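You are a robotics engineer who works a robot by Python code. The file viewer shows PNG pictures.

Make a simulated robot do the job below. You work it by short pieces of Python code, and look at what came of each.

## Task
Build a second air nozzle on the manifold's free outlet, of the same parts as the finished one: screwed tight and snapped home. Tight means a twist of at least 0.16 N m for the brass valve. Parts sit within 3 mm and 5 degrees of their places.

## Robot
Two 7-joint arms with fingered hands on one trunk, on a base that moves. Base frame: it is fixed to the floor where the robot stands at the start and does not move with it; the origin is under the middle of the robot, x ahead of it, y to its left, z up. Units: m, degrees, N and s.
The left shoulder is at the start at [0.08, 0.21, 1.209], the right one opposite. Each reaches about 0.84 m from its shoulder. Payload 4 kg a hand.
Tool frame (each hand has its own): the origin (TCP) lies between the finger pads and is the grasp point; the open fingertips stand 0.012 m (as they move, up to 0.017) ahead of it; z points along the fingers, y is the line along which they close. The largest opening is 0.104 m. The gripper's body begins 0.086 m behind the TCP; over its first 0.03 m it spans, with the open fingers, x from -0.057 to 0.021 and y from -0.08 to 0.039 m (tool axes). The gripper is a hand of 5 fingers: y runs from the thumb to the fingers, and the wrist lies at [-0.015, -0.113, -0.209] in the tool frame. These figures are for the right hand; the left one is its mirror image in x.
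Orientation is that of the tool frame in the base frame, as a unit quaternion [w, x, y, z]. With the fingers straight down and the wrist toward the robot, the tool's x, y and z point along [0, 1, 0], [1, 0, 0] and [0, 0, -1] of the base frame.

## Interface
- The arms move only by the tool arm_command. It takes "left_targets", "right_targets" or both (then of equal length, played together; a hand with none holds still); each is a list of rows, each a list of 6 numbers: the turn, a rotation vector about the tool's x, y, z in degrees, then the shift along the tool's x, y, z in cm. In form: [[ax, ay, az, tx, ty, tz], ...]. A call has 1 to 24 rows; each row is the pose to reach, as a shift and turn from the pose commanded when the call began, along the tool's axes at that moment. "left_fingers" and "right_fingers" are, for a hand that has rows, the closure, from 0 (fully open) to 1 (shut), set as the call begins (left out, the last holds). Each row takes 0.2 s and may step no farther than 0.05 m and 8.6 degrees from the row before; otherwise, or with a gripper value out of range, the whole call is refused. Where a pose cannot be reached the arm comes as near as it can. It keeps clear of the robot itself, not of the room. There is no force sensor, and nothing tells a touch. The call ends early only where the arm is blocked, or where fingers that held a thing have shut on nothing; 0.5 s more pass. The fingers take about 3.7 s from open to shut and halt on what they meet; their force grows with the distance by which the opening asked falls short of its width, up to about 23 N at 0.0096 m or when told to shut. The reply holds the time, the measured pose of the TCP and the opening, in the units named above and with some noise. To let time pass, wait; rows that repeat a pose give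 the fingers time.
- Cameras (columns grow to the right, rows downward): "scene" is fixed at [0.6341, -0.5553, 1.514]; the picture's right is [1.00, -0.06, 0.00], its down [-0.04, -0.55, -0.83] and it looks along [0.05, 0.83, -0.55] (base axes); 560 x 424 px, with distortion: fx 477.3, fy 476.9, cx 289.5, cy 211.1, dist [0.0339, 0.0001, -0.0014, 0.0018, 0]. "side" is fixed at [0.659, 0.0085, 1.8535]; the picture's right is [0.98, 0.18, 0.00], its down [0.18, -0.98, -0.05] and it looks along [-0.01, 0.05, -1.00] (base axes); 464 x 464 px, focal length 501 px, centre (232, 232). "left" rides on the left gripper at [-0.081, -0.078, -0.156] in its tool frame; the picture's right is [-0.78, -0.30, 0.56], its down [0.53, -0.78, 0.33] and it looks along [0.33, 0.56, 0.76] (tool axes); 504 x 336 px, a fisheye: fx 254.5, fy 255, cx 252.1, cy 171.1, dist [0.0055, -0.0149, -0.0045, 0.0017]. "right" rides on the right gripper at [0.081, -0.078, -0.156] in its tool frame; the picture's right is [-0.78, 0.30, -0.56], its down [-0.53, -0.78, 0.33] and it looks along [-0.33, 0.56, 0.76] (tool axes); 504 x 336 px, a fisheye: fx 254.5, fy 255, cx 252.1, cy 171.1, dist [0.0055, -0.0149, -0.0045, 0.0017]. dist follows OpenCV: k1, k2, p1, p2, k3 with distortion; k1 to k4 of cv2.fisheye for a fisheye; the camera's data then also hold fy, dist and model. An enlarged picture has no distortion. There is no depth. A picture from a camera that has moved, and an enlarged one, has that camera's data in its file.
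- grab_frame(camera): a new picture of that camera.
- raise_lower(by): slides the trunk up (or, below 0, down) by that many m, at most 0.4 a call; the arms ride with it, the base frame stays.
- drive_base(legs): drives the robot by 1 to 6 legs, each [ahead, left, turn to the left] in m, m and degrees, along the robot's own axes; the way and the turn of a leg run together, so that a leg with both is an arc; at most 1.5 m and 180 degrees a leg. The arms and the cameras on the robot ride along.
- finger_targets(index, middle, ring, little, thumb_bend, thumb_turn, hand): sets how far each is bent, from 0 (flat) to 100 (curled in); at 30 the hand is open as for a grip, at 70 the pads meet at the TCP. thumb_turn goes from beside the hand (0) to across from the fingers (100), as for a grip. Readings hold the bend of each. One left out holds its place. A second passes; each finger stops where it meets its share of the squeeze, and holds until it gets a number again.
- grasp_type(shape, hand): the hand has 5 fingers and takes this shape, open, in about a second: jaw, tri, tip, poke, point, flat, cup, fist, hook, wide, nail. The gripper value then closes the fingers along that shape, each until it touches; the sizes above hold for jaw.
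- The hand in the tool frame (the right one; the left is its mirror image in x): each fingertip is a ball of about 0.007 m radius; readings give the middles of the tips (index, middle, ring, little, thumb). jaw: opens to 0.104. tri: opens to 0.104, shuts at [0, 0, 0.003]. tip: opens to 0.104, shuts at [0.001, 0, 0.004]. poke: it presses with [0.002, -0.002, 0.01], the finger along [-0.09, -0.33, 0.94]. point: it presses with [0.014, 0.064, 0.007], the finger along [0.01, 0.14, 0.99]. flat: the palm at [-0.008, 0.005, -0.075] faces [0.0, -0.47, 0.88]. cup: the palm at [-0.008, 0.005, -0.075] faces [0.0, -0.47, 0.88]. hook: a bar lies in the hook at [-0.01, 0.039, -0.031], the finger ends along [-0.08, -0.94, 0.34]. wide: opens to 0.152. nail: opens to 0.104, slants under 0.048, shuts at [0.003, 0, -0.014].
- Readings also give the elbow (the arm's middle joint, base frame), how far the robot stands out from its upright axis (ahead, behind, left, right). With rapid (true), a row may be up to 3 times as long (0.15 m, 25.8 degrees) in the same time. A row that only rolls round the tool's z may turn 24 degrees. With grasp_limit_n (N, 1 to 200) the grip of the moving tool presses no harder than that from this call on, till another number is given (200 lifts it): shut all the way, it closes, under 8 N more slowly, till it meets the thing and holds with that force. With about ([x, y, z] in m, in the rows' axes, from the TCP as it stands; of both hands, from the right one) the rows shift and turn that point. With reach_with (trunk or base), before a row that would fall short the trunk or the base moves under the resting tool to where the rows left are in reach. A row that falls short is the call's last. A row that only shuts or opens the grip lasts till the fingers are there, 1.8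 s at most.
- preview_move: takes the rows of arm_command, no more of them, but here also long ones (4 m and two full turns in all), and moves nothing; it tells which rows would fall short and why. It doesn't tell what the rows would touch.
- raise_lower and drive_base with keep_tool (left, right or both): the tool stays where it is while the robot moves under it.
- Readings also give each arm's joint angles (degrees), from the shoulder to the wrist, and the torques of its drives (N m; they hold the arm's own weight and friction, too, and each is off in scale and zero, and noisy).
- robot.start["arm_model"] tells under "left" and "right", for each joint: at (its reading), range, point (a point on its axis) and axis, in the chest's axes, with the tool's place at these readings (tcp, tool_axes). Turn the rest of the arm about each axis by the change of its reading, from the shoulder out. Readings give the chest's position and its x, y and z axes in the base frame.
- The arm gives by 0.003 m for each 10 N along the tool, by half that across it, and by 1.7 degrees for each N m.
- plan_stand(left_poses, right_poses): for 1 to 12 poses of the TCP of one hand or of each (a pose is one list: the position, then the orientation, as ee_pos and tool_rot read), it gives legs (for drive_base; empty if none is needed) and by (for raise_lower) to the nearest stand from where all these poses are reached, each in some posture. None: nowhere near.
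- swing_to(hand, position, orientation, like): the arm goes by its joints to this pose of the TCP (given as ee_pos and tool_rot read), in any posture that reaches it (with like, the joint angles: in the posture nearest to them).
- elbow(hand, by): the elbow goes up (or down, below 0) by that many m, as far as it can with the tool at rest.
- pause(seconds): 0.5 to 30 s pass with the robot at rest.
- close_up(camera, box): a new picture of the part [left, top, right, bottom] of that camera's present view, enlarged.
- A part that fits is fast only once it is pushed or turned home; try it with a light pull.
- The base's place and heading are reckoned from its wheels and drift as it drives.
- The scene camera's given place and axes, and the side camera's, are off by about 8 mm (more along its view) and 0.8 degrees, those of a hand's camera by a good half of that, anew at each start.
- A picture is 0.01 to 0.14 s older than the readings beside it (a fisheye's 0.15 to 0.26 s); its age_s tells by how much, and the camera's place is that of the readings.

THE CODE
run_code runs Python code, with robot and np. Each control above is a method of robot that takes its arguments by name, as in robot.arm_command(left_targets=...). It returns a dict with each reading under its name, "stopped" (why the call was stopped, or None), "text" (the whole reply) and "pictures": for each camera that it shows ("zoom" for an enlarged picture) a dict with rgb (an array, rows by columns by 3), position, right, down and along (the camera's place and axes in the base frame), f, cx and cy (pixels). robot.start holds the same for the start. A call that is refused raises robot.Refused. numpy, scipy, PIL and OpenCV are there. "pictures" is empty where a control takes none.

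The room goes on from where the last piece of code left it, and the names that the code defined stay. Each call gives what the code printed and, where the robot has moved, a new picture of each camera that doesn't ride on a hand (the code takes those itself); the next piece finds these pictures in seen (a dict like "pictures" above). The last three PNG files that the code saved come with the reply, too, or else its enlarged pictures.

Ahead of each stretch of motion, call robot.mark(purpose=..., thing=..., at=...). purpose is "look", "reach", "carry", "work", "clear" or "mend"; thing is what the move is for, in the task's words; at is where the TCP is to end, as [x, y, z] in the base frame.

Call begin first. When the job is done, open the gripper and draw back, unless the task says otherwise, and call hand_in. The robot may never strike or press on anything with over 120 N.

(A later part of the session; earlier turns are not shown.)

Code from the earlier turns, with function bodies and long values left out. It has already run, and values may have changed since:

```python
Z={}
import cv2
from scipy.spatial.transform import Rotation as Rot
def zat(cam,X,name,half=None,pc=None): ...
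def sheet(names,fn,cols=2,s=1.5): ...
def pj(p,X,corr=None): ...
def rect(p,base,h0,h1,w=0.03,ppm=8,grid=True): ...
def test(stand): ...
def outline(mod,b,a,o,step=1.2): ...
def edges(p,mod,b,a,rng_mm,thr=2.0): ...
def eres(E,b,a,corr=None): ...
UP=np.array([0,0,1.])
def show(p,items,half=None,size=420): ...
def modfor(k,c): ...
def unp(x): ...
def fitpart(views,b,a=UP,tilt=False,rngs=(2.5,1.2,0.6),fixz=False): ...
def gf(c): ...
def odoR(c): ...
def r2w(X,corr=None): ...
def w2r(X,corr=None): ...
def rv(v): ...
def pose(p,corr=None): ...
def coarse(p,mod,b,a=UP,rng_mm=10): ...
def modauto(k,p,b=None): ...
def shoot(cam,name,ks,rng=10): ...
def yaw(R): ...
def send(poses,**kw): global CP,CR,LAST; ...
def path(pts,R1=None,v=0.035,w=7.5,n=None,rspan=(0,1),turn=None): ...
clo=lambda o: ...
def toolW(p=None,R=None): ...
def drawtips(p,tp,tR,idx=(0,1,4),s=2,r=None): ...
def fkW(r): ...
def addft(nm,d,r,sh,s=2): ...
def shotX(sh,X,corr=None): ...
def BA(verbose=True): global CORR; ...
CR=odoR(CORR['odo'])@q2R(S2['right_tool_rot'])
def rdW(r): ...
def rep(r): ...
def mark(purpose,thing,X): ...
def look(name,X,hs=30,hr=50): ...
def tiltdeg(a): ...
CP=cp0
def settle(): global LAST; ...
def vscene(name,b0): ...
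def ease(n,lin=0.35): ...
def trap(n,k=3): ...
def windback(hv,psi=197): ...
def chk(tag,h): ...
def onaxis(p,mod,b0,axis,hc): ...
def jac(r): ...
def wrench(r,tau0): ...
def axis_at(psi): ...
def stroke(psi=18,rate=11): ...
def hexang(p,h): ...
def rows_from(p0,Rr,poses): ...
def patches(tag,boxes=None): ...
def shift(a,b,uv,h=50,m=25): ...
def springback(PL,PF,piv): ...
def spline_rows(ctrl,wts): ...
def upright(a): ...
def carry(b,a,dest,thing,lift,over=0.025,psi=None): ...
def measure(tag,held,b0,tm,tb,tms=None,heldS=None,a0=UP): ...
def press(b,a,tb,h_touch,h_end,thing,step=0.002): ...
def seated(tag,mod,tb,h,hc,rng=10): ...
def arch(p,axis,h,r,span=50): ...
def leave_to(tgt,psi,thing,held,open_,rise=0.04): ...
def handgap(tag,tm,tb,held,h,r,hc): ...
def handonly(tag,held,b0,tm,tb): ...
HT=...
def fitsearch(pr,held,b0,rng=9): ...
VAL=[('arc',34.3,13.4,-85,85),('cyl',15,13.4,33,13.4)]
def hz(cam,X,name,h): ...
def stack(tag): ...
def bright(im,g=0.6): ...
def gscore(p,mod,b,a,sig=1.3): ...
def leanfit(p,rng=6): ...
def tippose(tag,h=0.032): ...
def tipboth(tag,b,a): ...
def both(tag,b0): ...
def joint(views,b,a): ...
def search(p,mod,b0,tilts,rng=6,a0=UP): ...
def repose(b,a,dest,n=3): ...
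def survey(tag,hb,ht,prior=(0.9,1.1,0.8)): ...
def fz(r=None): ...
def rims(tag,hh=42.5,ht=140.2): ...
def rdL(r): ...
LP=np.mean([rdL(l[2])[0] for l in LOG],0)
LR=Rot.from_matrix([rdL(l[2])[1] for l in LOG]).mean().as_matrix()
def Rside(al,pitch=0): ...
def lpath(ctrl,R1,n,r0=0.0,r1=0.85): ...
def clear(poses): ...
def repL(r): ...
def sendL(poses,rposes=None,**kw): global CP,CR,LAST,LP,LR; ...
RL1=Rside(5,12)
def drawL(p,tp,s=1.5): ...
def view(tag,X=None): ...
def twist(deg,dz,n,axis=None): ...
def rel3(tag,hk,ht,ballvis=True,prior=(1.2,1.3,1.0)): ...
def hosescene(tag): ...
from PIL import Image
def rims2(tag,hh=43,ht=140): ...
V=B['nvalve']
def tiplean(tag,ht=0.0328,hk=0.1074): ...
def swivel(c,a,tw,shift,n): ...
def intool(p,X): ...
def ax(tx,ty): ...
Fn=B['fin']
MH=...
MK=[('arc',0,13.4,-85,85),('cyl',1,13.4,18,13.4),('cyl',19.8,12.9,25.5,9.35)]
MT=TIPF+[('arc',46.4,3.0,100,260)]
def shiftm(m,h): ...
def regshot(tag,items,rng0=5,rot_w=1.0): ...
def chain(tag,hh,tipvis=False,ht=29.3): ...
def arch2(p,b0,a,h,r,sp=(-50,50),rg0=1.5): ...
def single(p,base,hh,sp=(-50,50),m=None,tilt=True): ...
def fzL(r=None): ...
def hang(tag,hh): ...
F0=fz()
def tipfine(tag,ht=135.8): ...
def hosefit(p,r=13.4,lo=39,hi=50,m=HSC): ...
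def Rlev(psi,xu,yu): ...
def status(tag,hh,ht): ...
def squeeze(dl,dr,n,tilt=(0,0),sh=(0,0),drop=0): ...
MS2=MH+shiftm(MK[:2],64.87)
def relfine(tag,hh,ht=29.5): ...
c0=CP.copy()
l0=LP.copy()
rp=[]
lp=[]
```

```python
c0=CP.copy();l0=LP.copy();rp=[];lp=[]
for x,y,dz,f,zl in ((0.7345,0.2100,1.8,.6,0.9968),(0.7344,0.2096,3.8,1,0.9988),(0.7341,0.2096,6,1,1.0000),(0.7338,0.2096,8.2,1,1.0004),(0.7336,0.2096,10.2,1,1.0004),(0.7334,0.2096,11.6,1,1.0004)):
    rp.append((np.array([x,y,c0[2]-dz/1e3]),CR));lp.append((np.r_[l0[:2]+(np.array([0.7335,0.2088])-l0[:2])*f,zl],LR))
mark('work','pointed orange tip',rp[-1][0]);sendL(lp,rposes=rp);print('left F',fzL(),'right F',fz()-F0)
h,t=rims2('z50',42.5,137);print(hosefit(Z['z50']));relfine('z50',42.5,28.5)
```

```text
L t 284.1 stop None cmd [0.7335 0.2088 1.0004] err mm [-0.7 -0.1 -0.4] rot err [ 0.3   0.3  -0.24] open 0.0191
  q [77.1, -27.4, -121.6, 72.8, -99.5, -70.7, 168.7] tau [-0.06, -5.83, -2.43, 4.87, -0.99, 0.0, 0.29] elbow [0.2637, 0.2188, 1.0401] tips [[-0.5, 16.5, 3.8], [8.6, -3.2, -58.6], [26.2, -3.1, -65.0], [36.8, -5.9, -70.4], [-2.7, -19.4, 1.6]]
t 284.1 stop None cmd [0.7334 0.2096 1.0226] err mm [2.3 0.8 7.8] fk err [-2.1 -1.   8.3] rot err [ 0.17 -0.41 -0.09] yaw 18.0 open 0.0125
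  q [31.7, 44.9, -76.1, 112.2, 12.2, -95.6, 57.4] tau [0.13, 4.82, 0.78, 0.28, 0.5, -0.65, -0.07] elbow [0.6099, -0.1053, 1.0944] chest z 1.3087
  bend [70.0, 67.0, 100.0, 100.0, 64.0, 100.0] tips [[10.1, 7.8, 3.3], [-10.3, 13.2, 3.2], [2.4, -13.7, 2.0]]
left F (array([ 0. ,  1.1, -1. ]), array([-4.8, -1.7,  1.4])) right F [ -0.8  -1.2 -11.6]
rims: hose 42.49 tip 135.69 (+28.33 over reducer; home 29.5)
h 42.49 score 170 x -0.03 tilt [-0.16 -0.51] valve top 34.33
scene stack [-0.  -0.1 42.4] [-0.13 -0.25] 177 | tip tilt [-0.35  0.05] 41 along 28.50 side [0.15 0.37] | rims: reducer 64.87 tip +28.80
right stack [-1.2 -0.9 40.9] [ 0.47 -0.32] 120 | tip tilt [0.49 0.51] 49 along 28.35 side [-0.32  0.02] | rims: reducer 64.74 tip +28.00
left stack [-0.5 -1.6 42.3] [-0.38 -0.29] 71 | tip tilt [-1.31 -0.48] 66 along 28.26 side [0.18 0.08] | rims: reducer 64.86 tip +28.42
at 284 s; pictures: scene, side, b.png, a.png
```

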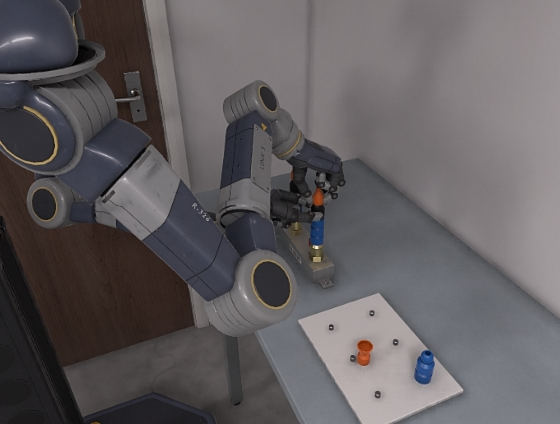

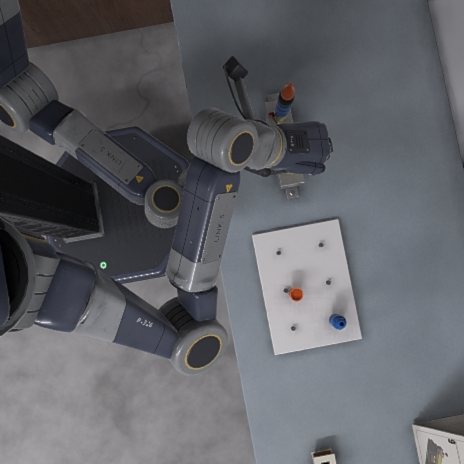

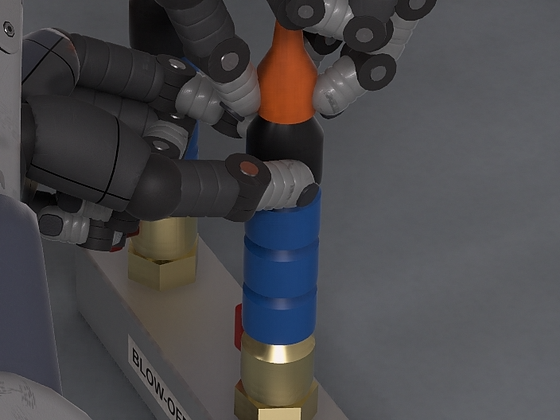

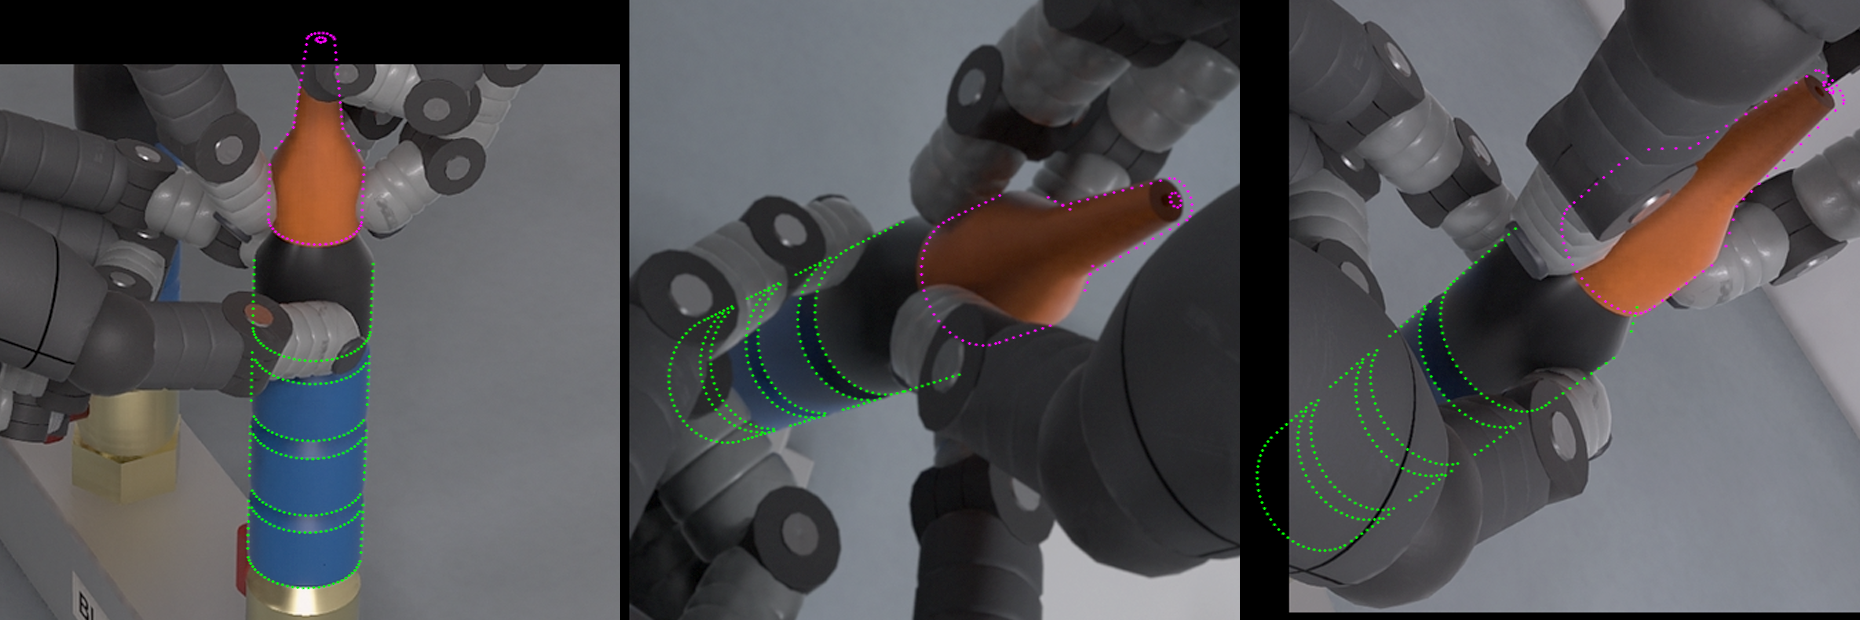

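```python
c0=CP.copy();l0=LP.copy();rp=[];lp=[]
for d,zl in (((0.4,0.1,3.4),1.0000),((0.7,0.2,5.4),0.9997),((0.7,0.2,6.2),0.9997),((0.9,0,8),1.0000),((1.3,-0.4,13),1.0012),((1.7,-0.8,19),1.0024),((1.8,-0.9,22),1.0030),((1.8,-0.9,23),1.0030)):
    rp.append((c0+np.array(d)/1e3,CR));lp.append((np.r_[l0[:2],zl],LR))
mark('work','blue hose',lp[-1][0]);sendL(lp,rposes=rp,right_fingers=clo(0.037));print('left F',fzL(),'right F',fz()-F0)
h,t=rims2('z51',42.5,137);print(hosefit(Z['z51']));b,a=tipfine('z51')
```

```text
L t 286.0 stop None cmd [0.7335 0.2088 1.003 ] err mm [-2.5 -0.3 -1. ] rot err [ 0.22  0.46 -0.15] open 0.0191
  q [77.0, -27.6, -121.5, 73.1, -99.5, -70.9, 168.3] tau [-0.51, -7.67, -4.79, 6.58, -2.39, 0.56, 0.45] elbow [0.2647, 0.2135, 1.0372] tips [[0.1, 15.8, 4.0], [8.6, -3.2, -58.6], [26.2, -3.1, -65.0], [36.8, -5.9, -70.4], [0.3, -18.6, 2.3]]
t 286.0 stop None cmd [0.7352 0.2087 1.0456] err mm [ 0.6 -0.3  1.4] fk err [-1.9 -2.   2.8] rot err [-0.07  0.04  0.07] yaw 18.2 open 0.037
  q [30.1, 47.8, -73.4, 113.0, 15.5, -98.7, 57.5] tau [0.07, 8.86, 3.32, 3.03, -0.73, 0.5, 0.03] elbow [0.6202, -0.1033, 1.1009] chest z 1.3092
  bend [56.0, 55.0, 95.0, 96.0, 54.0, 100.0] tips [[8.9, 25.5, 4.9], [-8.6, 25.8, 3.8], [1.7, -25.7, 3.0]]
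left F (array([ 0.5, -0.8,  5.6]), array([-3.1, -1.7,  0.6])) right F [ 0.1 -0.4  0. ]
rims: hose 42.53 tip 135.72 (+28.32 over reducer; home 29.5)
h 42.53 score 170 x 0.01 tilt [ 0.05 -0.56] valve top 34.36
shot z51R [-0.73  2.32  4.7   0.26 -0.62 -0.  ] [0.11]
scene [  0.36  -0.44 135.8 ] [0.03 0.28] 83 [0.04]
right [ -0.44   0.06 136.71] [ 0.91 -0.22] 80 [0.07]
TIP [  0.21  -0.31 135.86] [0.46 0.02] [0.11, 0.18] top [  0.59  -0.29 182.26]
scene: foot 135.6 top 182.14 right: hose top 101.19 reducer 107.37 tip 136.18
at 286 s; pictures: scene, side, b.png, a.png
```

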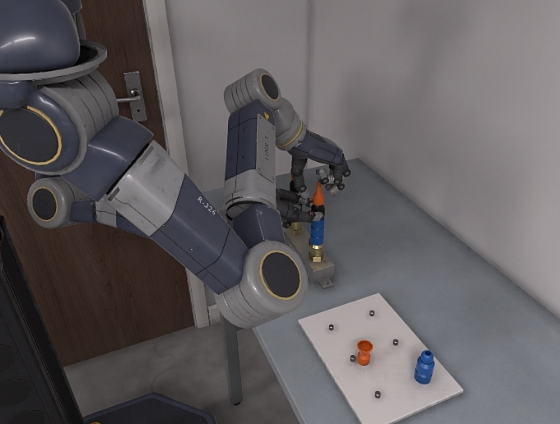

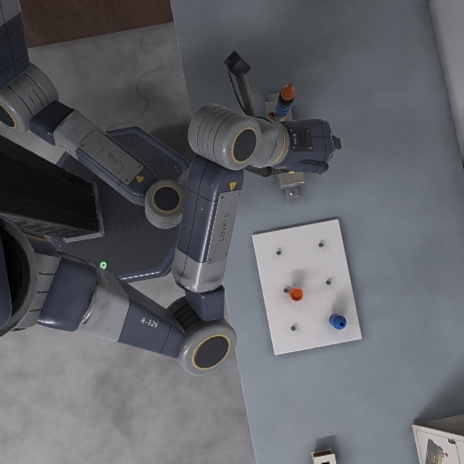

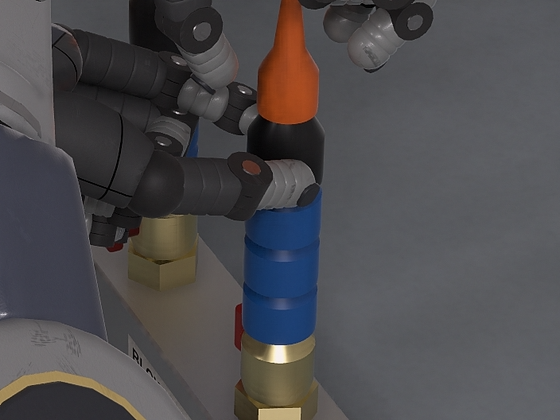

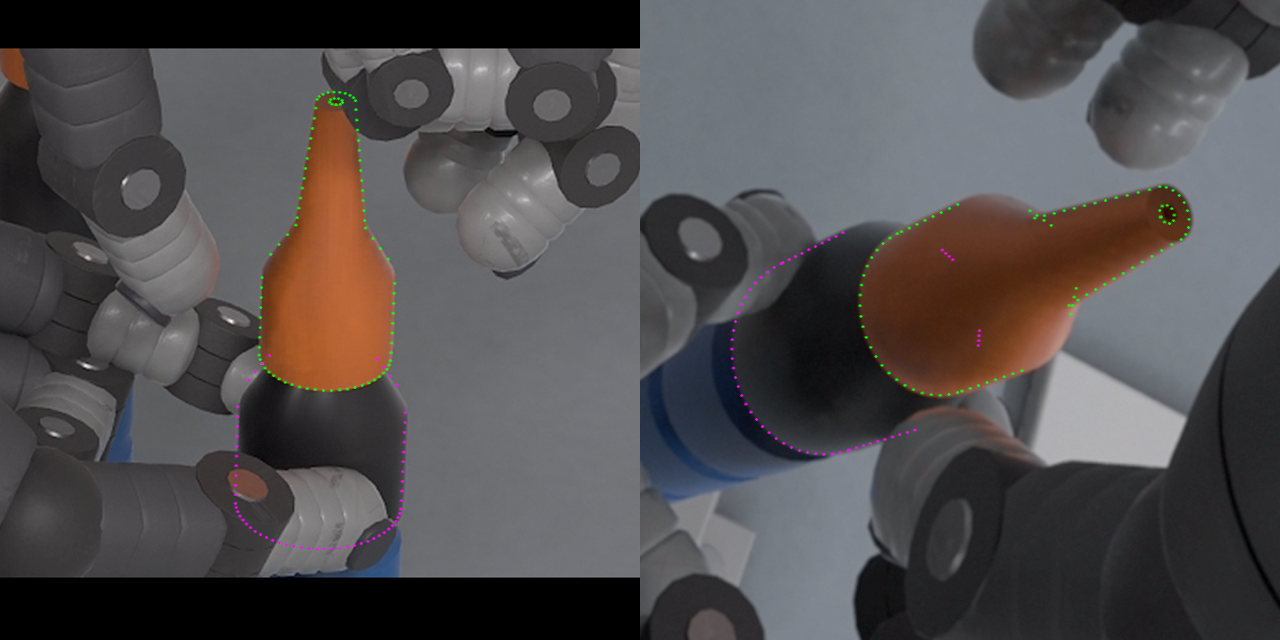

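```python
c0=CP.copy();r0=CR.copy();l0=LP.copy();lr0=LR.copy()
Re=Rlev(0,0,22);v=Rot.from_matrix(Re@r0.T).as_rotvec();ce=np.array([0.79,0.04,1.135])
rp=[(c0+[0,0,z],r0) for z in (0.005,0.016,0.031,0.047)]
for f,z in ((.03,.061),(.10,.072),(.21,.079),(.35,.084),(.51,.087),(.67,.089),(.81,.0894),(.92,.0894),(.98,.0894),(1,.0894)):
    rp.append((np.r_[c0[:2]+(ce-c0)[:2]*f,c0[2]+z],rv(v*f)@r0))
ln=np.r_[l0[:2],1.0003];vl=Rot.from_matrix(Rside(5,19)@lr0.T).as_rotvec()
lp=[(np.r_[l0[:2],1.0008],lr0)]+[(ln,lr0)]*3
for f in ease(10):lp.append((ln-0.125*f*RL1[:,2]+np.array([0,-0.010*max(0,(f-.3)/.7)**2,-0.015*f]),rv(vl*f)@lr0))
t=robot.preview_move(left_targets=rows_from(LP,LR,lp),right_targets=rows_from(CP,CR,rp))['text'];print(t)
if 'every row' in t:
    mark('clear','air nozzle',rp[-1][0]);sendL(lp,rposes=rp,left_fingers=clo(0.09),right_fingers=clo(0.09))
    print(rims('z52',42.5,137));print(hosefit(Z['z52']));print('reducer',hosefit(Z['z52'],13.4,104,112,MK))
```

```text
every row is in reach
left fingertips at the last pose, as now bent (base frame): [[0.609, 0.208, 1.011], [0.549, 0.184, 1.023], [0.537, 0.182, 1.008], [0.528, 0.179, 1.0], [0.61, 0.173, 1.011]]
right fingertips at the last pose, as now bent (base frame): [[0.812, 0.053, 1.142], [0.812, 0.035, 1.143], [0.76, 0.019, 1.185], [0.756, 0.007, 1.191], [0.764, 0.045, 1.124]]
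L t 289.3 stop None cmd [0.6117 0.1881 1.0113] err mm [-0.2 -0.5 -0.9] rot err [-0.09 -0.11 -0.2 ] open 0.0924
  q [47.7, -15.8, -118.7, 87.9, -89.2, -94.9, 164.2] tau [-0.62, -2.98, -1.66, 4.5, -1.23, 0.28, 0.24] elbow [0.2211, 0.2853, 1.0179] tips [[-0.2, 51.7, 4.1], [7.7, -4.0, -47.7], [24.7, -6.9, -54.7], [36.2, -8.1, -62.1], [0.0, -52.8, 2.6]]
t 289.3 stop None cmd [0.79  0.04  1.135] err mm [1.4 0.1 0.3] fk err [-0.7 -0.7  1.6] rot err [0.05 0.22 0.11] yaw 0.1 open 0.09
  q [61.2, 47.6, -74.5, 131.8, 5.7, -97.9, 51.6] tau [-0.25, 8.05, 3.26, 1.6, -0.76, 0.79, 0.02] elbow [0.5632, -0.2004, 1.1015] chest z 1.3083
  bend [35.0, 35.0, 95.0, 96.0, 35.0, 98.0] tips [[8.7, 51.5, 4.0], [-10.1, 52.2, 3.7], [0.0, -52.5, 3.8]]
rims: hose 43.43 reducer 108.3 (+64.87) tip 136.64 (+28.34)
(43.43, 108.3, 136.64)
h 43.43 score 174 x 0.03 tilt [ 0.05 -0.49] valve top 34.40
reducer h 108.30 score 108 x 0.25 tilt [-0.47 -1.03] valve top 34.40
at 289 s; pictures: scene, side, 1035_zoom.png
```

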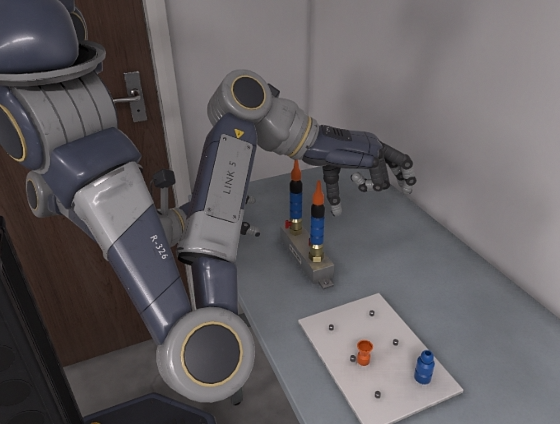

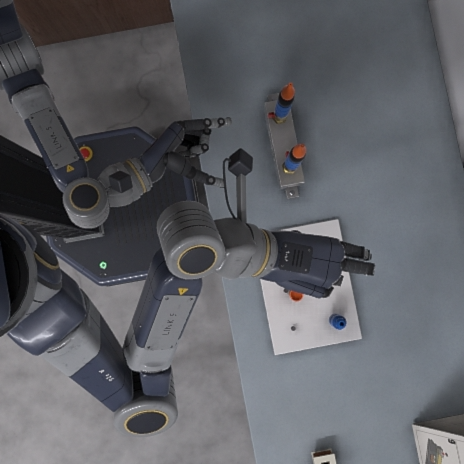

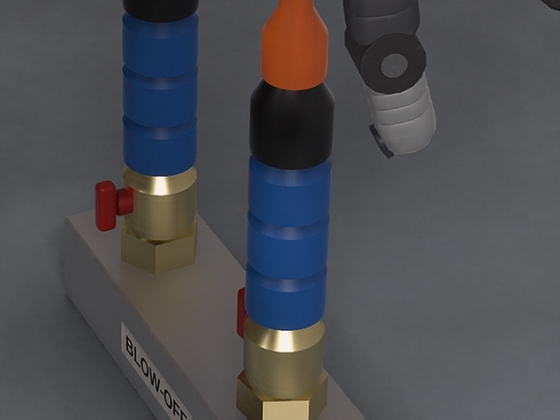

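```python
l0=LP.copy();la=LR.copy();le=np.array([0.7333,0.2093,1.0048]);vl=Rot.from_matrix(lr0@la.T).as_rotvec();d=le-l0-0.125*RL1[:,2]
lp=[(l0+0.125*f*RL1[:,2]+np.array([d[0]*f,d[1]*(1-max(0,(.7-f)/.7)**2),d[2]*f]),rv(vl*f)@la) for f in ease(10)]
t=robot.preview_move(left_targets=rows_from(LP,LR,lp))['text'];print(t[:200])
if 'every row' in t:
    mark('mend','blue hose',le);sendL(lp,left_fingers=clo(0.041));print('left F',fzL());print(rims('z53',42.5,137))
    lp=[(np.r_[le[:2],z],LR) for z in (1.0048,1.0048,1.0048,1.0046,1.0040,1.0022,1.0000,0.9978,0.9960,0.9950)]
    mark('work','blue hose',lp[-1][0]);sendL(lp,left_fingers=1.0);print('left F',fzL());rims2('z54',42.5,137);print(hosefit(Z['z54']))
```

```text
every row is in reach
left fingertips at the last pose, as now bent (base frame): [[0.727, 0.265, 1.003], [0.68, 0.205, 1.011], [0.669, 0.201, 0.996], [0.66, 0.198, 0.988], [0.736, 0.16, 1.006]]
L t 291.7 stop None cmd [0.7333 0.2093 1.0048] err mm [-1.8 -0.9  0.7] rot err [0.36 0.31 0.24] open 0.039
  q [76.8, -27.8, -121.2, 73.3, -99.9, -71.0, 168.2] tau [-0.61, -5.9, -2.85, 5.06, -0.96, 0.14, 0.15] elbow [0.261, 0.2142, 1.0368] tips [[-0.2, 26.4, 3.6], [9.8, -3.8, -47.0], [24.7, -6.9, -54.7], [37.5, -8.7, -61.9], [0.3, -28.6, 3.2]]
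t 291.7 stop None cmd [0.79  0.04  1.135] err mm [1.3 0.1 0.3] fk err [-0.9 -0.8  1.7] rot err [0.05 0.22 0.11] yaw 0.1 open 0.09
  q [61.1, 47.7, -74.5, 131.9, 5.7, -98.1, 51.7] tau [-0.27, 7.44, 3.18, 2.4, -0.84, 0.72, 0.02] elbow [0.5632, -0.2004, 1.1015] chest z 1.3082
  bend [35.0, 35.0, 95.0, 96.0, 35.0, 98.0] tips [[8.7, 51.5, 4.0], [-10.1, 52.2, 3.7], [0.0, -52.5, 3.8]]
left F (array([-0.2,  0.2, -1. ]), array([-2.9, -1.2,  0.3]))
rims: hose 43.42 reducer 109.37 (+65.95) tip 136.62 (+27.25)
(43.42, 109.37, 136.62)
L t 294.9 stop None cmd [0.7333 0.2093 0.995 ] err mm [-1.2 -0.7  5.6] rot err [ 0.56 -0.51  0.23] open 0.0209
  q [77.2, -27.6, -121.3, 71.9, -100.8, -70.9, 170.0] tau [-0.07, -4.57, -0.98, 0.36, 1.28, 0.07, -0.24] elbow [0.2603, 0.2162, 1.0413] tips [[-1.4, 16.3, 3.3], [8.8, -3.2, -59.0], [25.4, -4.5, -65.4], [36.6, -5.4, -71.3], [-2.3, -19.3, 3.2]]
t 294.9 stop None cmd [0.79  0.04  1.135] err mm [ 0.9 -0.   0.3] fk err [-2.8 -2.7  2.1] rot err [0.05 0.22 0.11] yaw 0.1 open 0.09
  q [61.2, 47.6, -74.6, 131.7, 5.7, -97.9, 51.6] tau [0.13, 6.89, 3.24, 2.02, -0.77, 0.78, 0.03] elbow [0.5632, -0.2004, 1.1015] chest z 1.3092
  bend [35.0, 35.0, 95.0, 96.0, 35.0, 98.0] tips [[8.7, 51.5, 4.0], [-10.1, 52.2, 3.7], [0.0, -52.5, 3.8]]
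left F (array([  0.1,  -0.1, -11.9]), array([-4.7, -2.9,  6.5]))
rims: hose 42.54 tip 135.82 (+28.41 over reducer; home 29.5)
h 42.54 score 169 x -0.04 tilt [-0.   -0.45] valve top 34.37
at 295 s; pictures: scene, side, b.png
```

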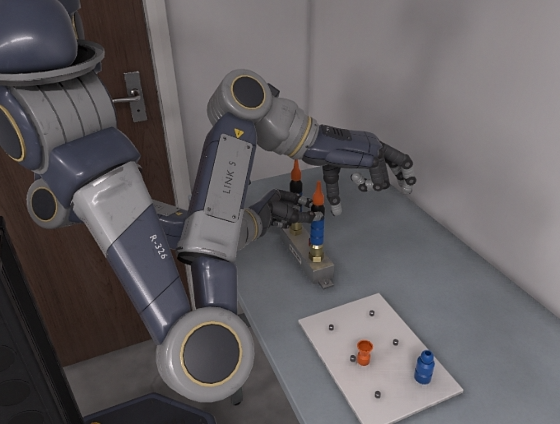

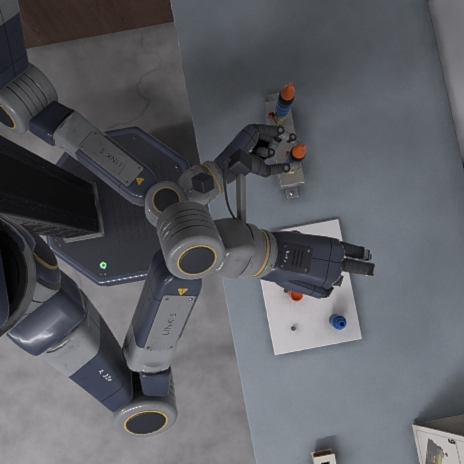

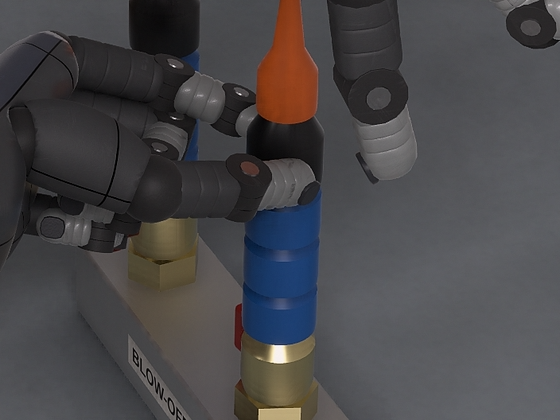

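```python
lp=[(np.r_[LP[:2],z],LR) for z in (0.9975,1.0002,1.0022,1.0031)]
mark('work','blue hose',lp[-1][0]);sendL(lp);print('left F',fzL());rims2('z55',42.5,137);print(hosefit(Z['z55']))
```

```text
L t 296.0 stop None cmd [0.7333 0.2093 1.0031] err mm [-1.  -1.9 -1.4] rot err [0.28 0.14 0.17] open 0.0208
  q [77.0, -28.0, -121.1, 72.7, -100.3, -70.9, 168.6] tau [-0.34, -6.56, -3.17, 4.47, -0.97, 0.22, 0.05] elbow [0.2606, 0.2116, 1.0368] tips [[-1.4, 16.3, 3.3], [8.8, -3.2, -59.0], [25.2, -3.9, -65.6], [36.6, -5.4, -71.3], [0.0, -17.9, 1.3]]
t 296.0 stop None cmd [0.79  0.04  1.135] err mm [1.4 0.3 0.4] fk err [-2.4 -1.9  2.7] rot err [0.05 0.22 0.11] yaw 0.1 open 0.09
  q [61.1, 47.7, -74.5, 131.8, 5.7, -98.1, 51.7] tau [-0.54, 7.82, 2.77, 2.16, -0.86, 0.7, 0.01] elbow [0.5632, -0.2004, 1.1015] chest z 1.3094
  bend [35.0, 35.0, 95.0, 96.0, 35.0, 98.0] tips [[8.7, 51.5, 4.0], [-10.1, 52.2, 3.7], [0.0, -52.5, 3.8]]
left F (array([-0.2, -0.3, -1.2]), array([-4.1, -2.5,  1.4]))
rims: hose 42.53 tip 135.64 (+28.24 over reducer; home 29.5)
h 42.53 score 170 x -0.03 tilt [ 0.06 -0.57] valve top 34.36
at 296 s; pictures: scene, side, b.png
```

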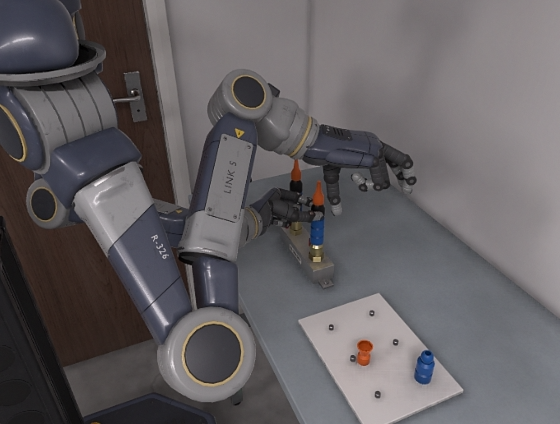

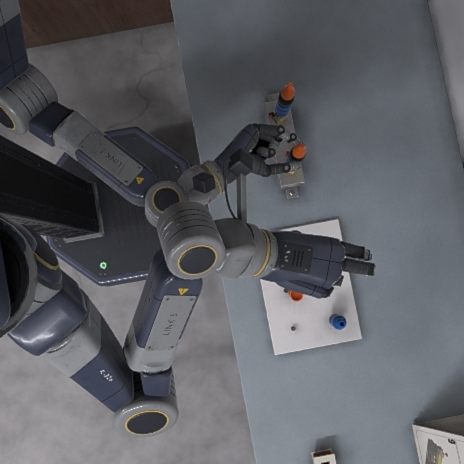

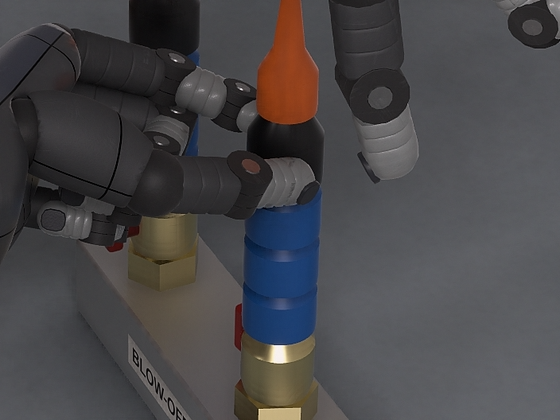

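```python
lp=[(np.r_[LP[:2],z],LR) for z in (1.0039,1.0044)]
mark('work','blue hose',lp[-1][0]);sendL(lp);print('left F',fzL());rims2('z56',42.5,137);print(hosefit(Z['z56']))
```

```text
L t 296.6 stop None cmd [0.7333 0.2093 1.0044] err mm [-0.9 -1.2 -0.9] rot err [0.11 0.29 0.19] open 0.0207
  q [76.9, -28.0, -121.0, 73.0, -100.2, -70.9, 168.4] tau [-0.05, -6.15, -3.12, 5.67, -1.66, 0.17, 0.22] elbow [0.2606, 0.2116, 1.0368] tips [[-0.8, 15.8, 3.3], [8.8, -3.2, -59.0], [25.2, -3.9, -65.6], [36.6, -5.4, -71.3], [0.2, -17.4, 1.8]]
t 296.6 stop None cmd [0.79  0.04  1.135] err mm [ 1.4 -0.   0.3] fk err [-2.1 -2.1  2.5] rot err [0.05 0.22 0.11] yaw 0.1 open 0.09
  q [61.1, 47.7, -74.5, 131.8, 5.7, -98.1, 51.7] tau [-0.51, 7.67, 2.87, 2.29, -0.87, 0.71, 0.06] elbow [0.5632, -0.2004, 1.1015] chest z 1.3094
  bend [35.0, 35.0, 95.0, 96.0, 35.0, 98.0] tips [[8.7, 51.5, 4.0], [-10.1, 52.2, 3.7], [0.0, -52.5, 3.8]]
left F (array([0.7, 1. , 1.6]), array([-4. , -2. ,  1.1]))
rims: hose 42.55 tip 135.79 (+28.37 over reducer; home 29.5)
h 42.55 score 169 x -0.01 tilt [ 0.06 -0.47] valve top 34.36
at 297 s; pictures: scene, side, b.png
```

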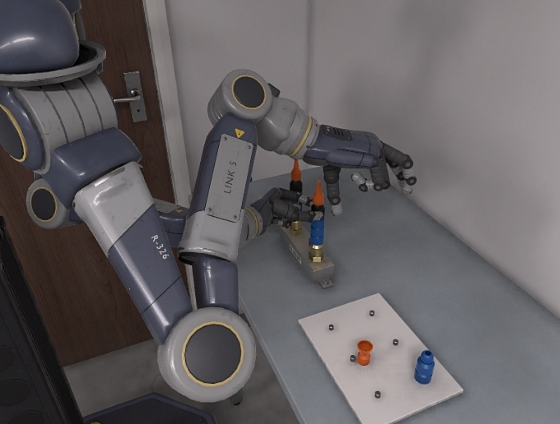

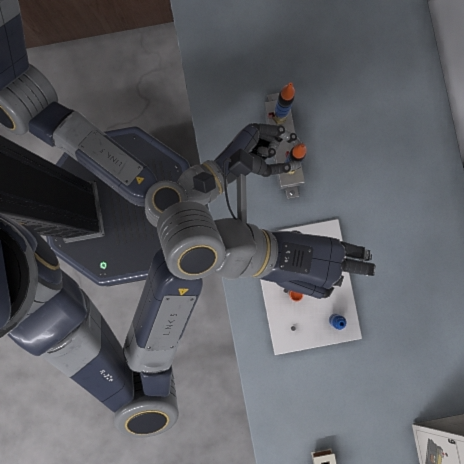

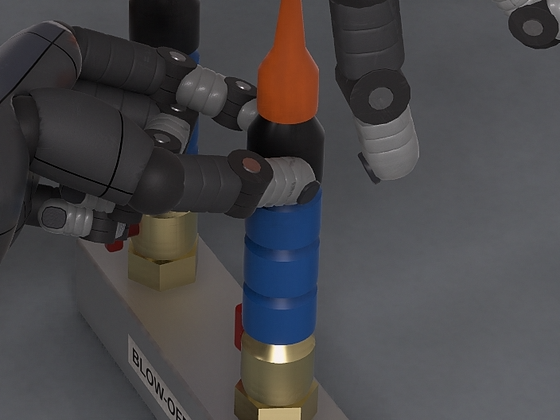

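```python
ln=np.r_[LP[:2]+np.array([-0.1,-0.1])/1e3,1.0016];lr0=LR.copy();vl=Rot.from_matrix(Rside(5,19)@lr0.T).as_rotvec()
lp=[(ln,lr0)]*3
for f in ease(10):lp.append((ln-0.125*f*RL1[:,2]+np.array([0,-0.010*max(0,(f-.3)/.7)**2,-0.015*f]),rv(vl*f)@lr0))
mark('clear','air nozzle',lp[-1][0])
sendL([(ln,lr0)]);print('left F',fzL())
sendL(lp,left_fingers=clo(0.09))
print(rims('z57',42.5,137));print(hosefit(Z['z57']));print('reducer',hosefit(Z['z57'],13.4,104,112,MK))
sF,_=zat('scene',(V+Fn)/2+[0,0,0.09],'z57all',58);print('finished',[arch(sF,Fn,h,r) for h,r in((34.3,13.4),(42.5,13.4),(107.4,13.4),(136.9,10.45))],'new',[arch(sF,V,h,r) for h,r in((34.3,13.4),(42.5,13.4),(107.4,13.4),(135.8,10.45))])
pl=hz('left',(V+Fn)/2+[0,0,0.10],'z57l',120)
s0=robot.start['pictures']['scene']['rgb'];s1=gf('scene')['rgb']
sheet([bright(sF['rgb'],.75),bright(pl['rgb'],.75)],'a.png',2,1.5)
Image.fromarray(np.hstack([cv2.resize(s[150:424,260:500],None,fx=3,fy=3,interpolation=cv2.INTER_CUBIC) for s in (s0,s1)])).save('b.png')
```

```text
L t 297.2 stop None cmd [0.7332 0.2092 1.0016] err mm [-1.1 -1.2  2.3] rot err [ 0.21 -0.02  0.27] open 0.0207
  q [76.8, -27.9, -121.0, 72.9, -100.3, -70.9, 168.7] tau [0.17, -4.8, -2.72, 4.09, -0.85, -0.04, 0.1] elbow [0.2618, 0.2128, 1.0443] tips [[-1.3, 15.4, 3.0], [8.8, -3.2, -59.0], [25.2, -3.9, -65.6], [36.6, -5.4, -71.3], [0.3, -18.7, 3.2]]
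t 297.2 stop None cmd [0.79  0.04  1.135] err mm [ 1.3 -0.   0.4] fk err [-2.6 -1.8  3.1] rot err [0.05 0.22 0.11] yaw 0.1 open 0.09
  q [61.1, 47.7, -74.5, 131.9, 5.7, -98.1, 51.7] tau [0.04, 6.91, 2.76, 2.1, -0.87, 0.78, 0.02] elbow [0.5632, -0.2004, 1.1015] chest z 1.3095
  bend [35.0, 35.0, 95.0, 96.0, 35.0, 98.0] tips [[8.7, 51.5, 4.0], [-10.1, 52.2, 3.7], [0.0, -52.5, 3.8]]
left F (array([-0.1,  1. , -2.2]), array([-4.4, -2.3,  3.7]))
L t 301.3 stop None cmd [0.6114 0.1885 1.0126] err mm [0.7 0.7 0.8] rot err [-0.17 -0.11  0.31] open 0.0905
  q [46.9, -16.4, -117.3, 88.1, -89.9, -94.6, 164.0] tau [-0.73, -3.45, -2.71, 4.2, -1.21, 0.15, 0.23] elbow [0.2161, 0.2841, 1.0185] tips [[0.2, 52.0, 3.8], [7.6, -3.5, -48.3], [24.6, -7.3, -54.7], [36.7, -7.6, -61.4], [0.3, -52.5, 2.7]]
t 301.3 stop None cmd [0.79  0.04  1.135] err mm [1.4 0.4 0.2] fk err [-2.4 -1.4  3. ] rot err [0.05 0.22 0.11] yaw 0.1 open 0.09
  q [61.2, 47.6, -74.6, 131.8, 5.6, -97.9, 51.7] tau [-0.32, 7.5, 2.87, 2.3, -0.84, 0.76, 0.1] elbow [0.5632, -0.2004, 1.1015] chest z 1.3098
  bend [35.0, 35.0, 95.0, 96.0, 35.0, 98.0] tips [[8.7, 51.5, 4.0], [-10.1, 52.2, 3.7], [0.0, -52.5, 3.8]]
rims: hose 42.57 reducer 107.39 (+64.82) tip 135.69 (+28.30)
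(42.57, 107.39, 135.69)
h 42.57 score 185 x 0.01 tilt [ 0.05 -0.58] valve top 34.40
reducer h 107.39 score 108 x 0.20 tilt [-0.37 -0.85] valve top 34.40
finished [34.54, 42.72, 107.59, 136.95] new [34.42, 42.7, 107.48, 135.78]
at 301 s; pictures: scene, side, a.png, b.png
```

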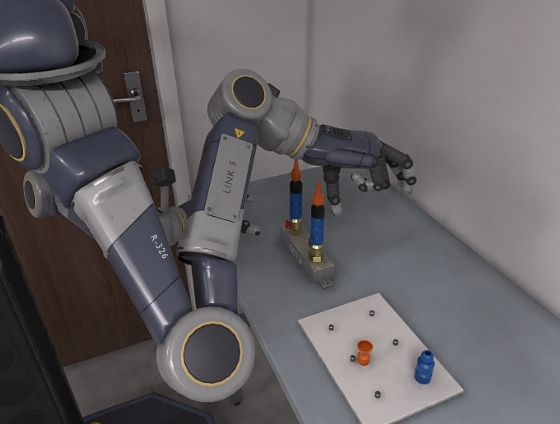

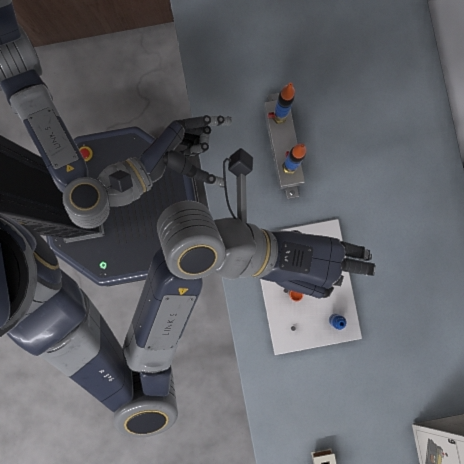

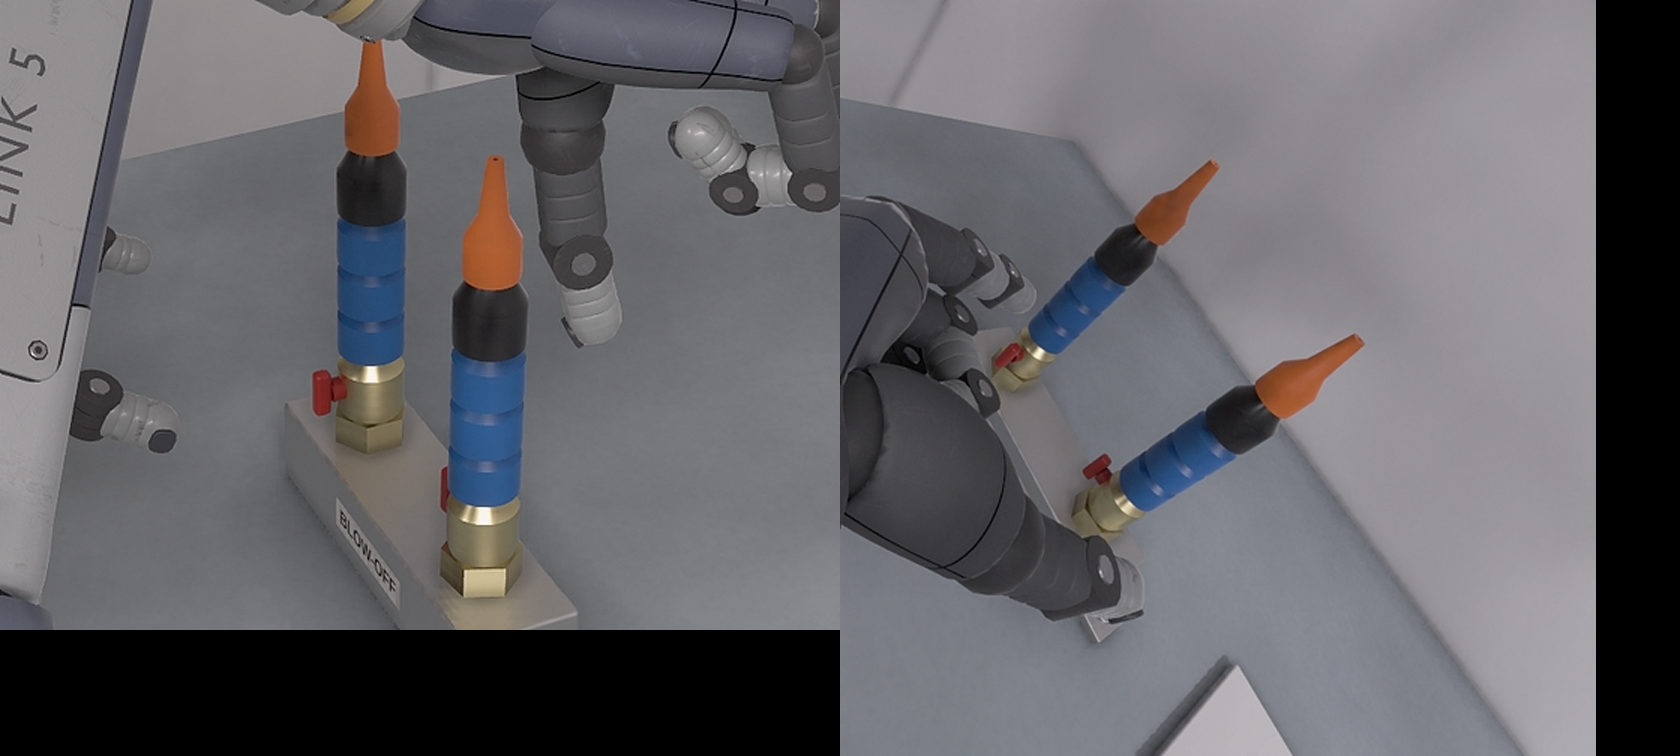

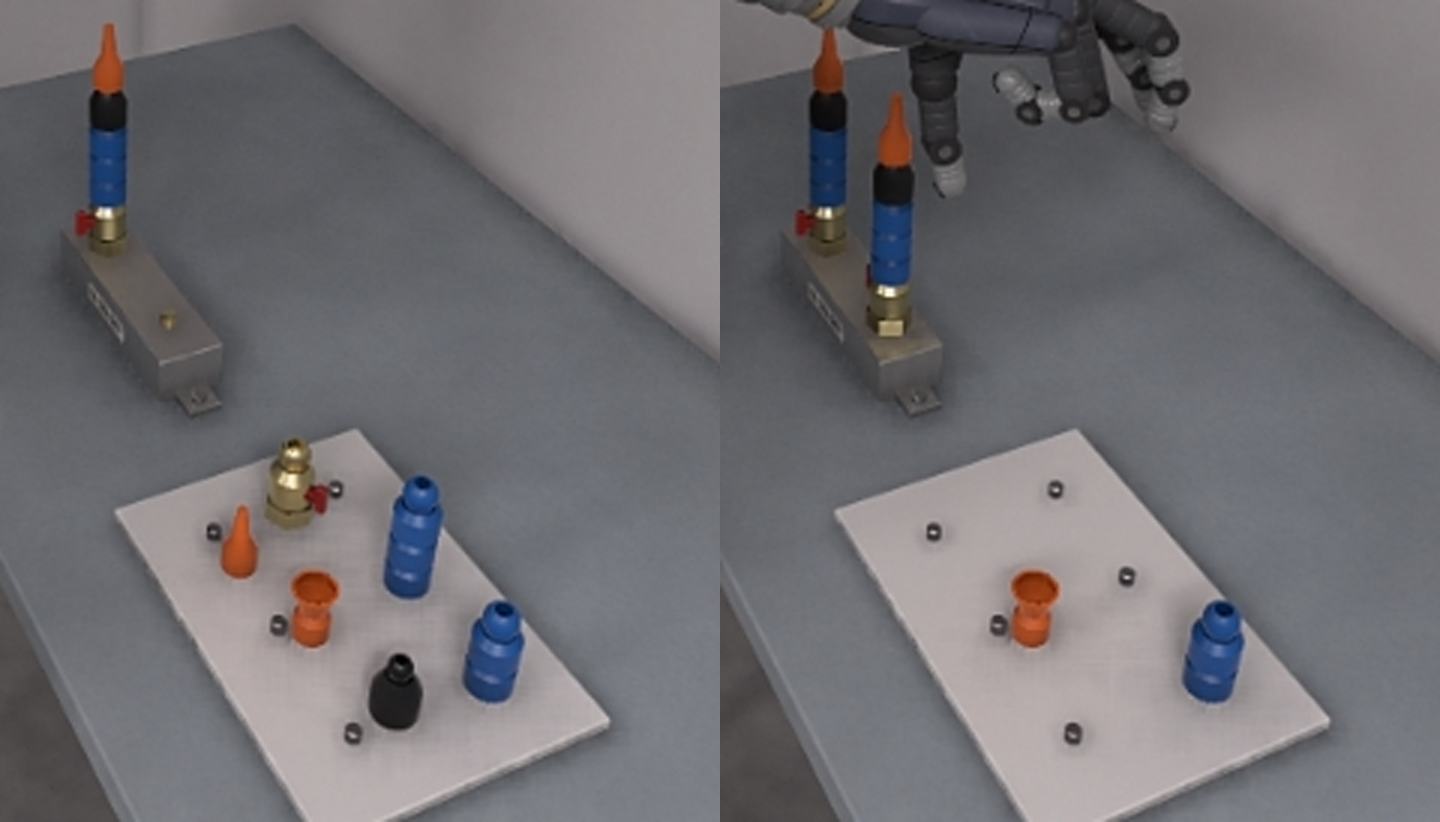

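```python
sv,_=zat('scene',V+[0,0,0.02],'z58v',24);print('hex now',hexang(sv,0.0003),'when tightened',hexang(Z['v14'],0.0003),hexang(Z['v13'],0.0003))
o=chain('c9',42.5,ht=28.3)
```

```text
hex now 59.0 when tightened 58.5 1.25
shot c9L [-8.31 11.95 -1.28  0.54 -0.86 -6.  ] [0.12, 0.06]
hose     [ 0.07  0.49 41.91] tilt [ 0.13 -0.19] [0.05, 0.32]
reducer  [  0.06   0.18 107.1 ] tilt [ 0.43 -0.02] [0.05, 0.26]  along hose 65.18 side [-0.16 -0.1 ]
tip      [  0.39   0.07 133.07] tilt [-0.71 -0.59] [0.21, 0.13]  along hose 91.16 side [ 0.1  -0.13]
at 301 s; pictures: a.png
```

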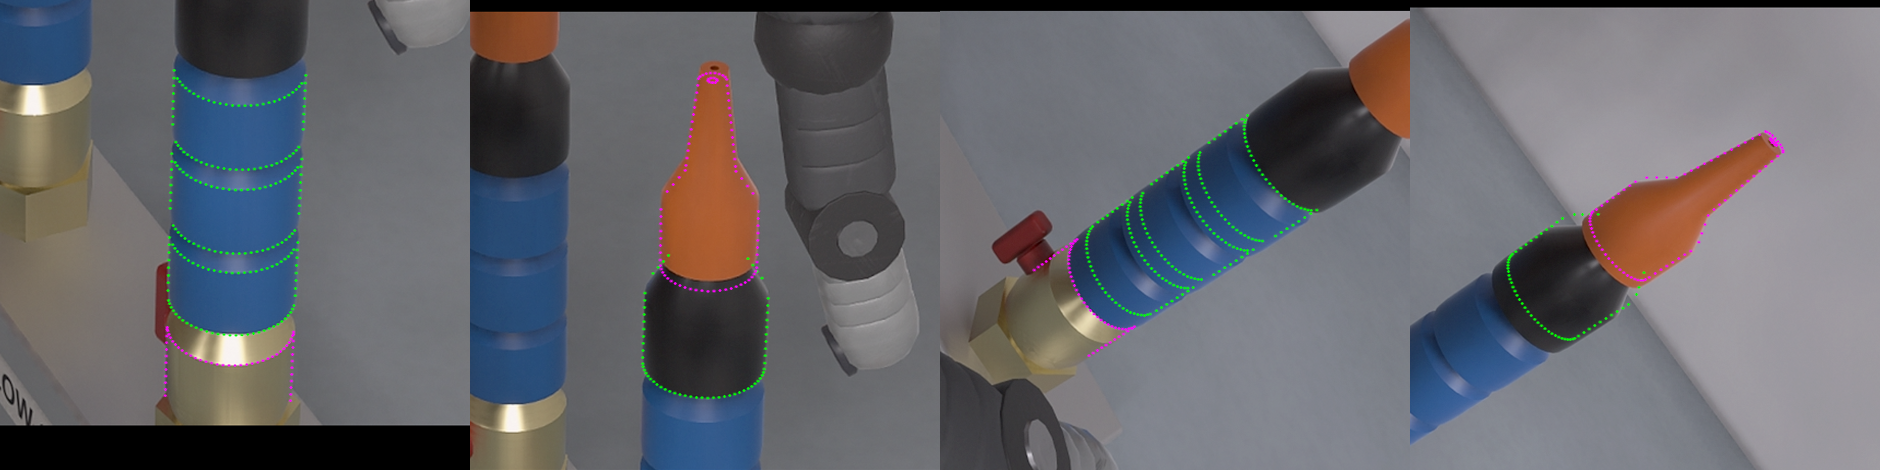

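```python
def hexfine(p):
    if 'sm' not in p:p['sm']=cv2.GaussianBlur(np.sqrt(p['rgb'].astype(np.float32)*128),(0,0),1.0)
    out=[]
    for t0 in (238.5,298.5):
        ts=np.arange(t0-8,t0+8,0.1);G=np.stack([pj(p,V+np.array([[.0156*np.cos(np.radians(t)),.0156*np.sin(np.radians(t)),z] for z in np.linspace(.002,.011,30)])) for t in ts]).astype(np.float32)
        I=cv2.remap(p['sm'],G[...,0],G[...,1],cv2.INTER_CUBIC).mean(1);g=np.linalg.norm(np.gradient(cv2.GaussianBlur(I,(1,0),sigmaX=0,sigmaY=3),axis=0),axis=1);w=np.clip(g-0.4*g.max(),0,None)
        out.append(round(float((w*ts).sum()/w.sum()-t0+58.5),2))
    return out,round(np.mean(out),2)
for k in('v12','v13','v14','s1','s3','t5w','w1','h1s','z21s','z58v'):
    try:print(k,Z[k]['f'],hexfine(Z[k]))
    except Exception as e:print(k,e)
for h in(24,28,30,35,40):
    p,_=zat('scene',V+[0,0,0.025],'zz',h);print('now',p['f'],hexfine(p),hexang(p,0.0003))
sB=Z['c9sB'];n,b1,a1,e1=search(sB,MT,V+[0,0,0.1357],(-1,0,1),1.5);print('tip scene',((b1-V)*1e3).round(2),tiltdeg(a1),n,e1)
pB=Z['c9B'];pB['shot']=None;n,b1,a1,e1=search(pB,MT,V+[0,0,0.1357],(-1,0,1),5);print('tip left',((b1-V)*1e3).round(2),tiltdeg(a1),n,e1)
sheet([show(Z[k],[(VAL,V,UP)],size=500,half=Z[k]['f']*0.036) for k in('v14','zz')],'a.png',2,1)
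```

```text
v12 3336.4 ([62.97, 63.09], np.float64(63.03))
v13 3336.4 ([61.3, 61.45], np.float64(61.38))
v14 3336.4 ([58.41, 58.66], np.float64(58.54))
s1 3131.1 ([58.77, 59.06], np.float64(58.92))
s3 3131.1 ([58.79, 59.08], np.float64(58.94))
code166:7: RuntimeWarning: invalid value encountered in scalar divide
  out.append(round(float((w*ts).sum()/w.sum()-t0+58.5),2))
t5w 3033.8 ([nan, nan], np.float64(nan))
w1 2863.1 ([58.79, 59.23], np.float64(59.01))
h1s 4174.7 ([58.84, 59.17], np.float64(59.0))
z21s 2003.4 ([58.47, 58.83], np.float64(58.65))
z58v 4174.7 ([58.76, 59.08], np.float64(58.92))
now 4167.6 ([58.78, 59.01], np.float64(58.9)) 58.75
now 3575.7 ([58.84, 59.25], np.float64(59.04)) 59.0
now 3336.4 ([58.54, 58.75], np.float64(58.64)) 58.5
now 2859.7 ([58.8, 59.11], np.float64(58.96)) 59.0
now 2502.3 ([58.5, 58.82], np.float64(58.66)) 58.75
tip scene [  0.22  -0.59 135.95] [-0.18  0.32] 90 [0.07]
tip left [ -0.56  -1.13 134.74] [0.24 0.51] 89 [0.05]
at 301 s; pictures: a.png
```

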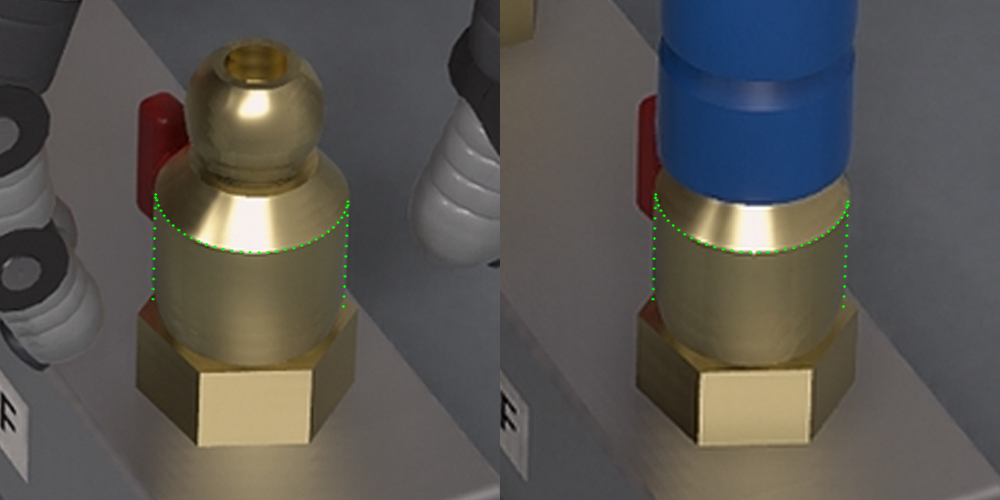

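Request:
hand_in()

```text
Handed in.
```

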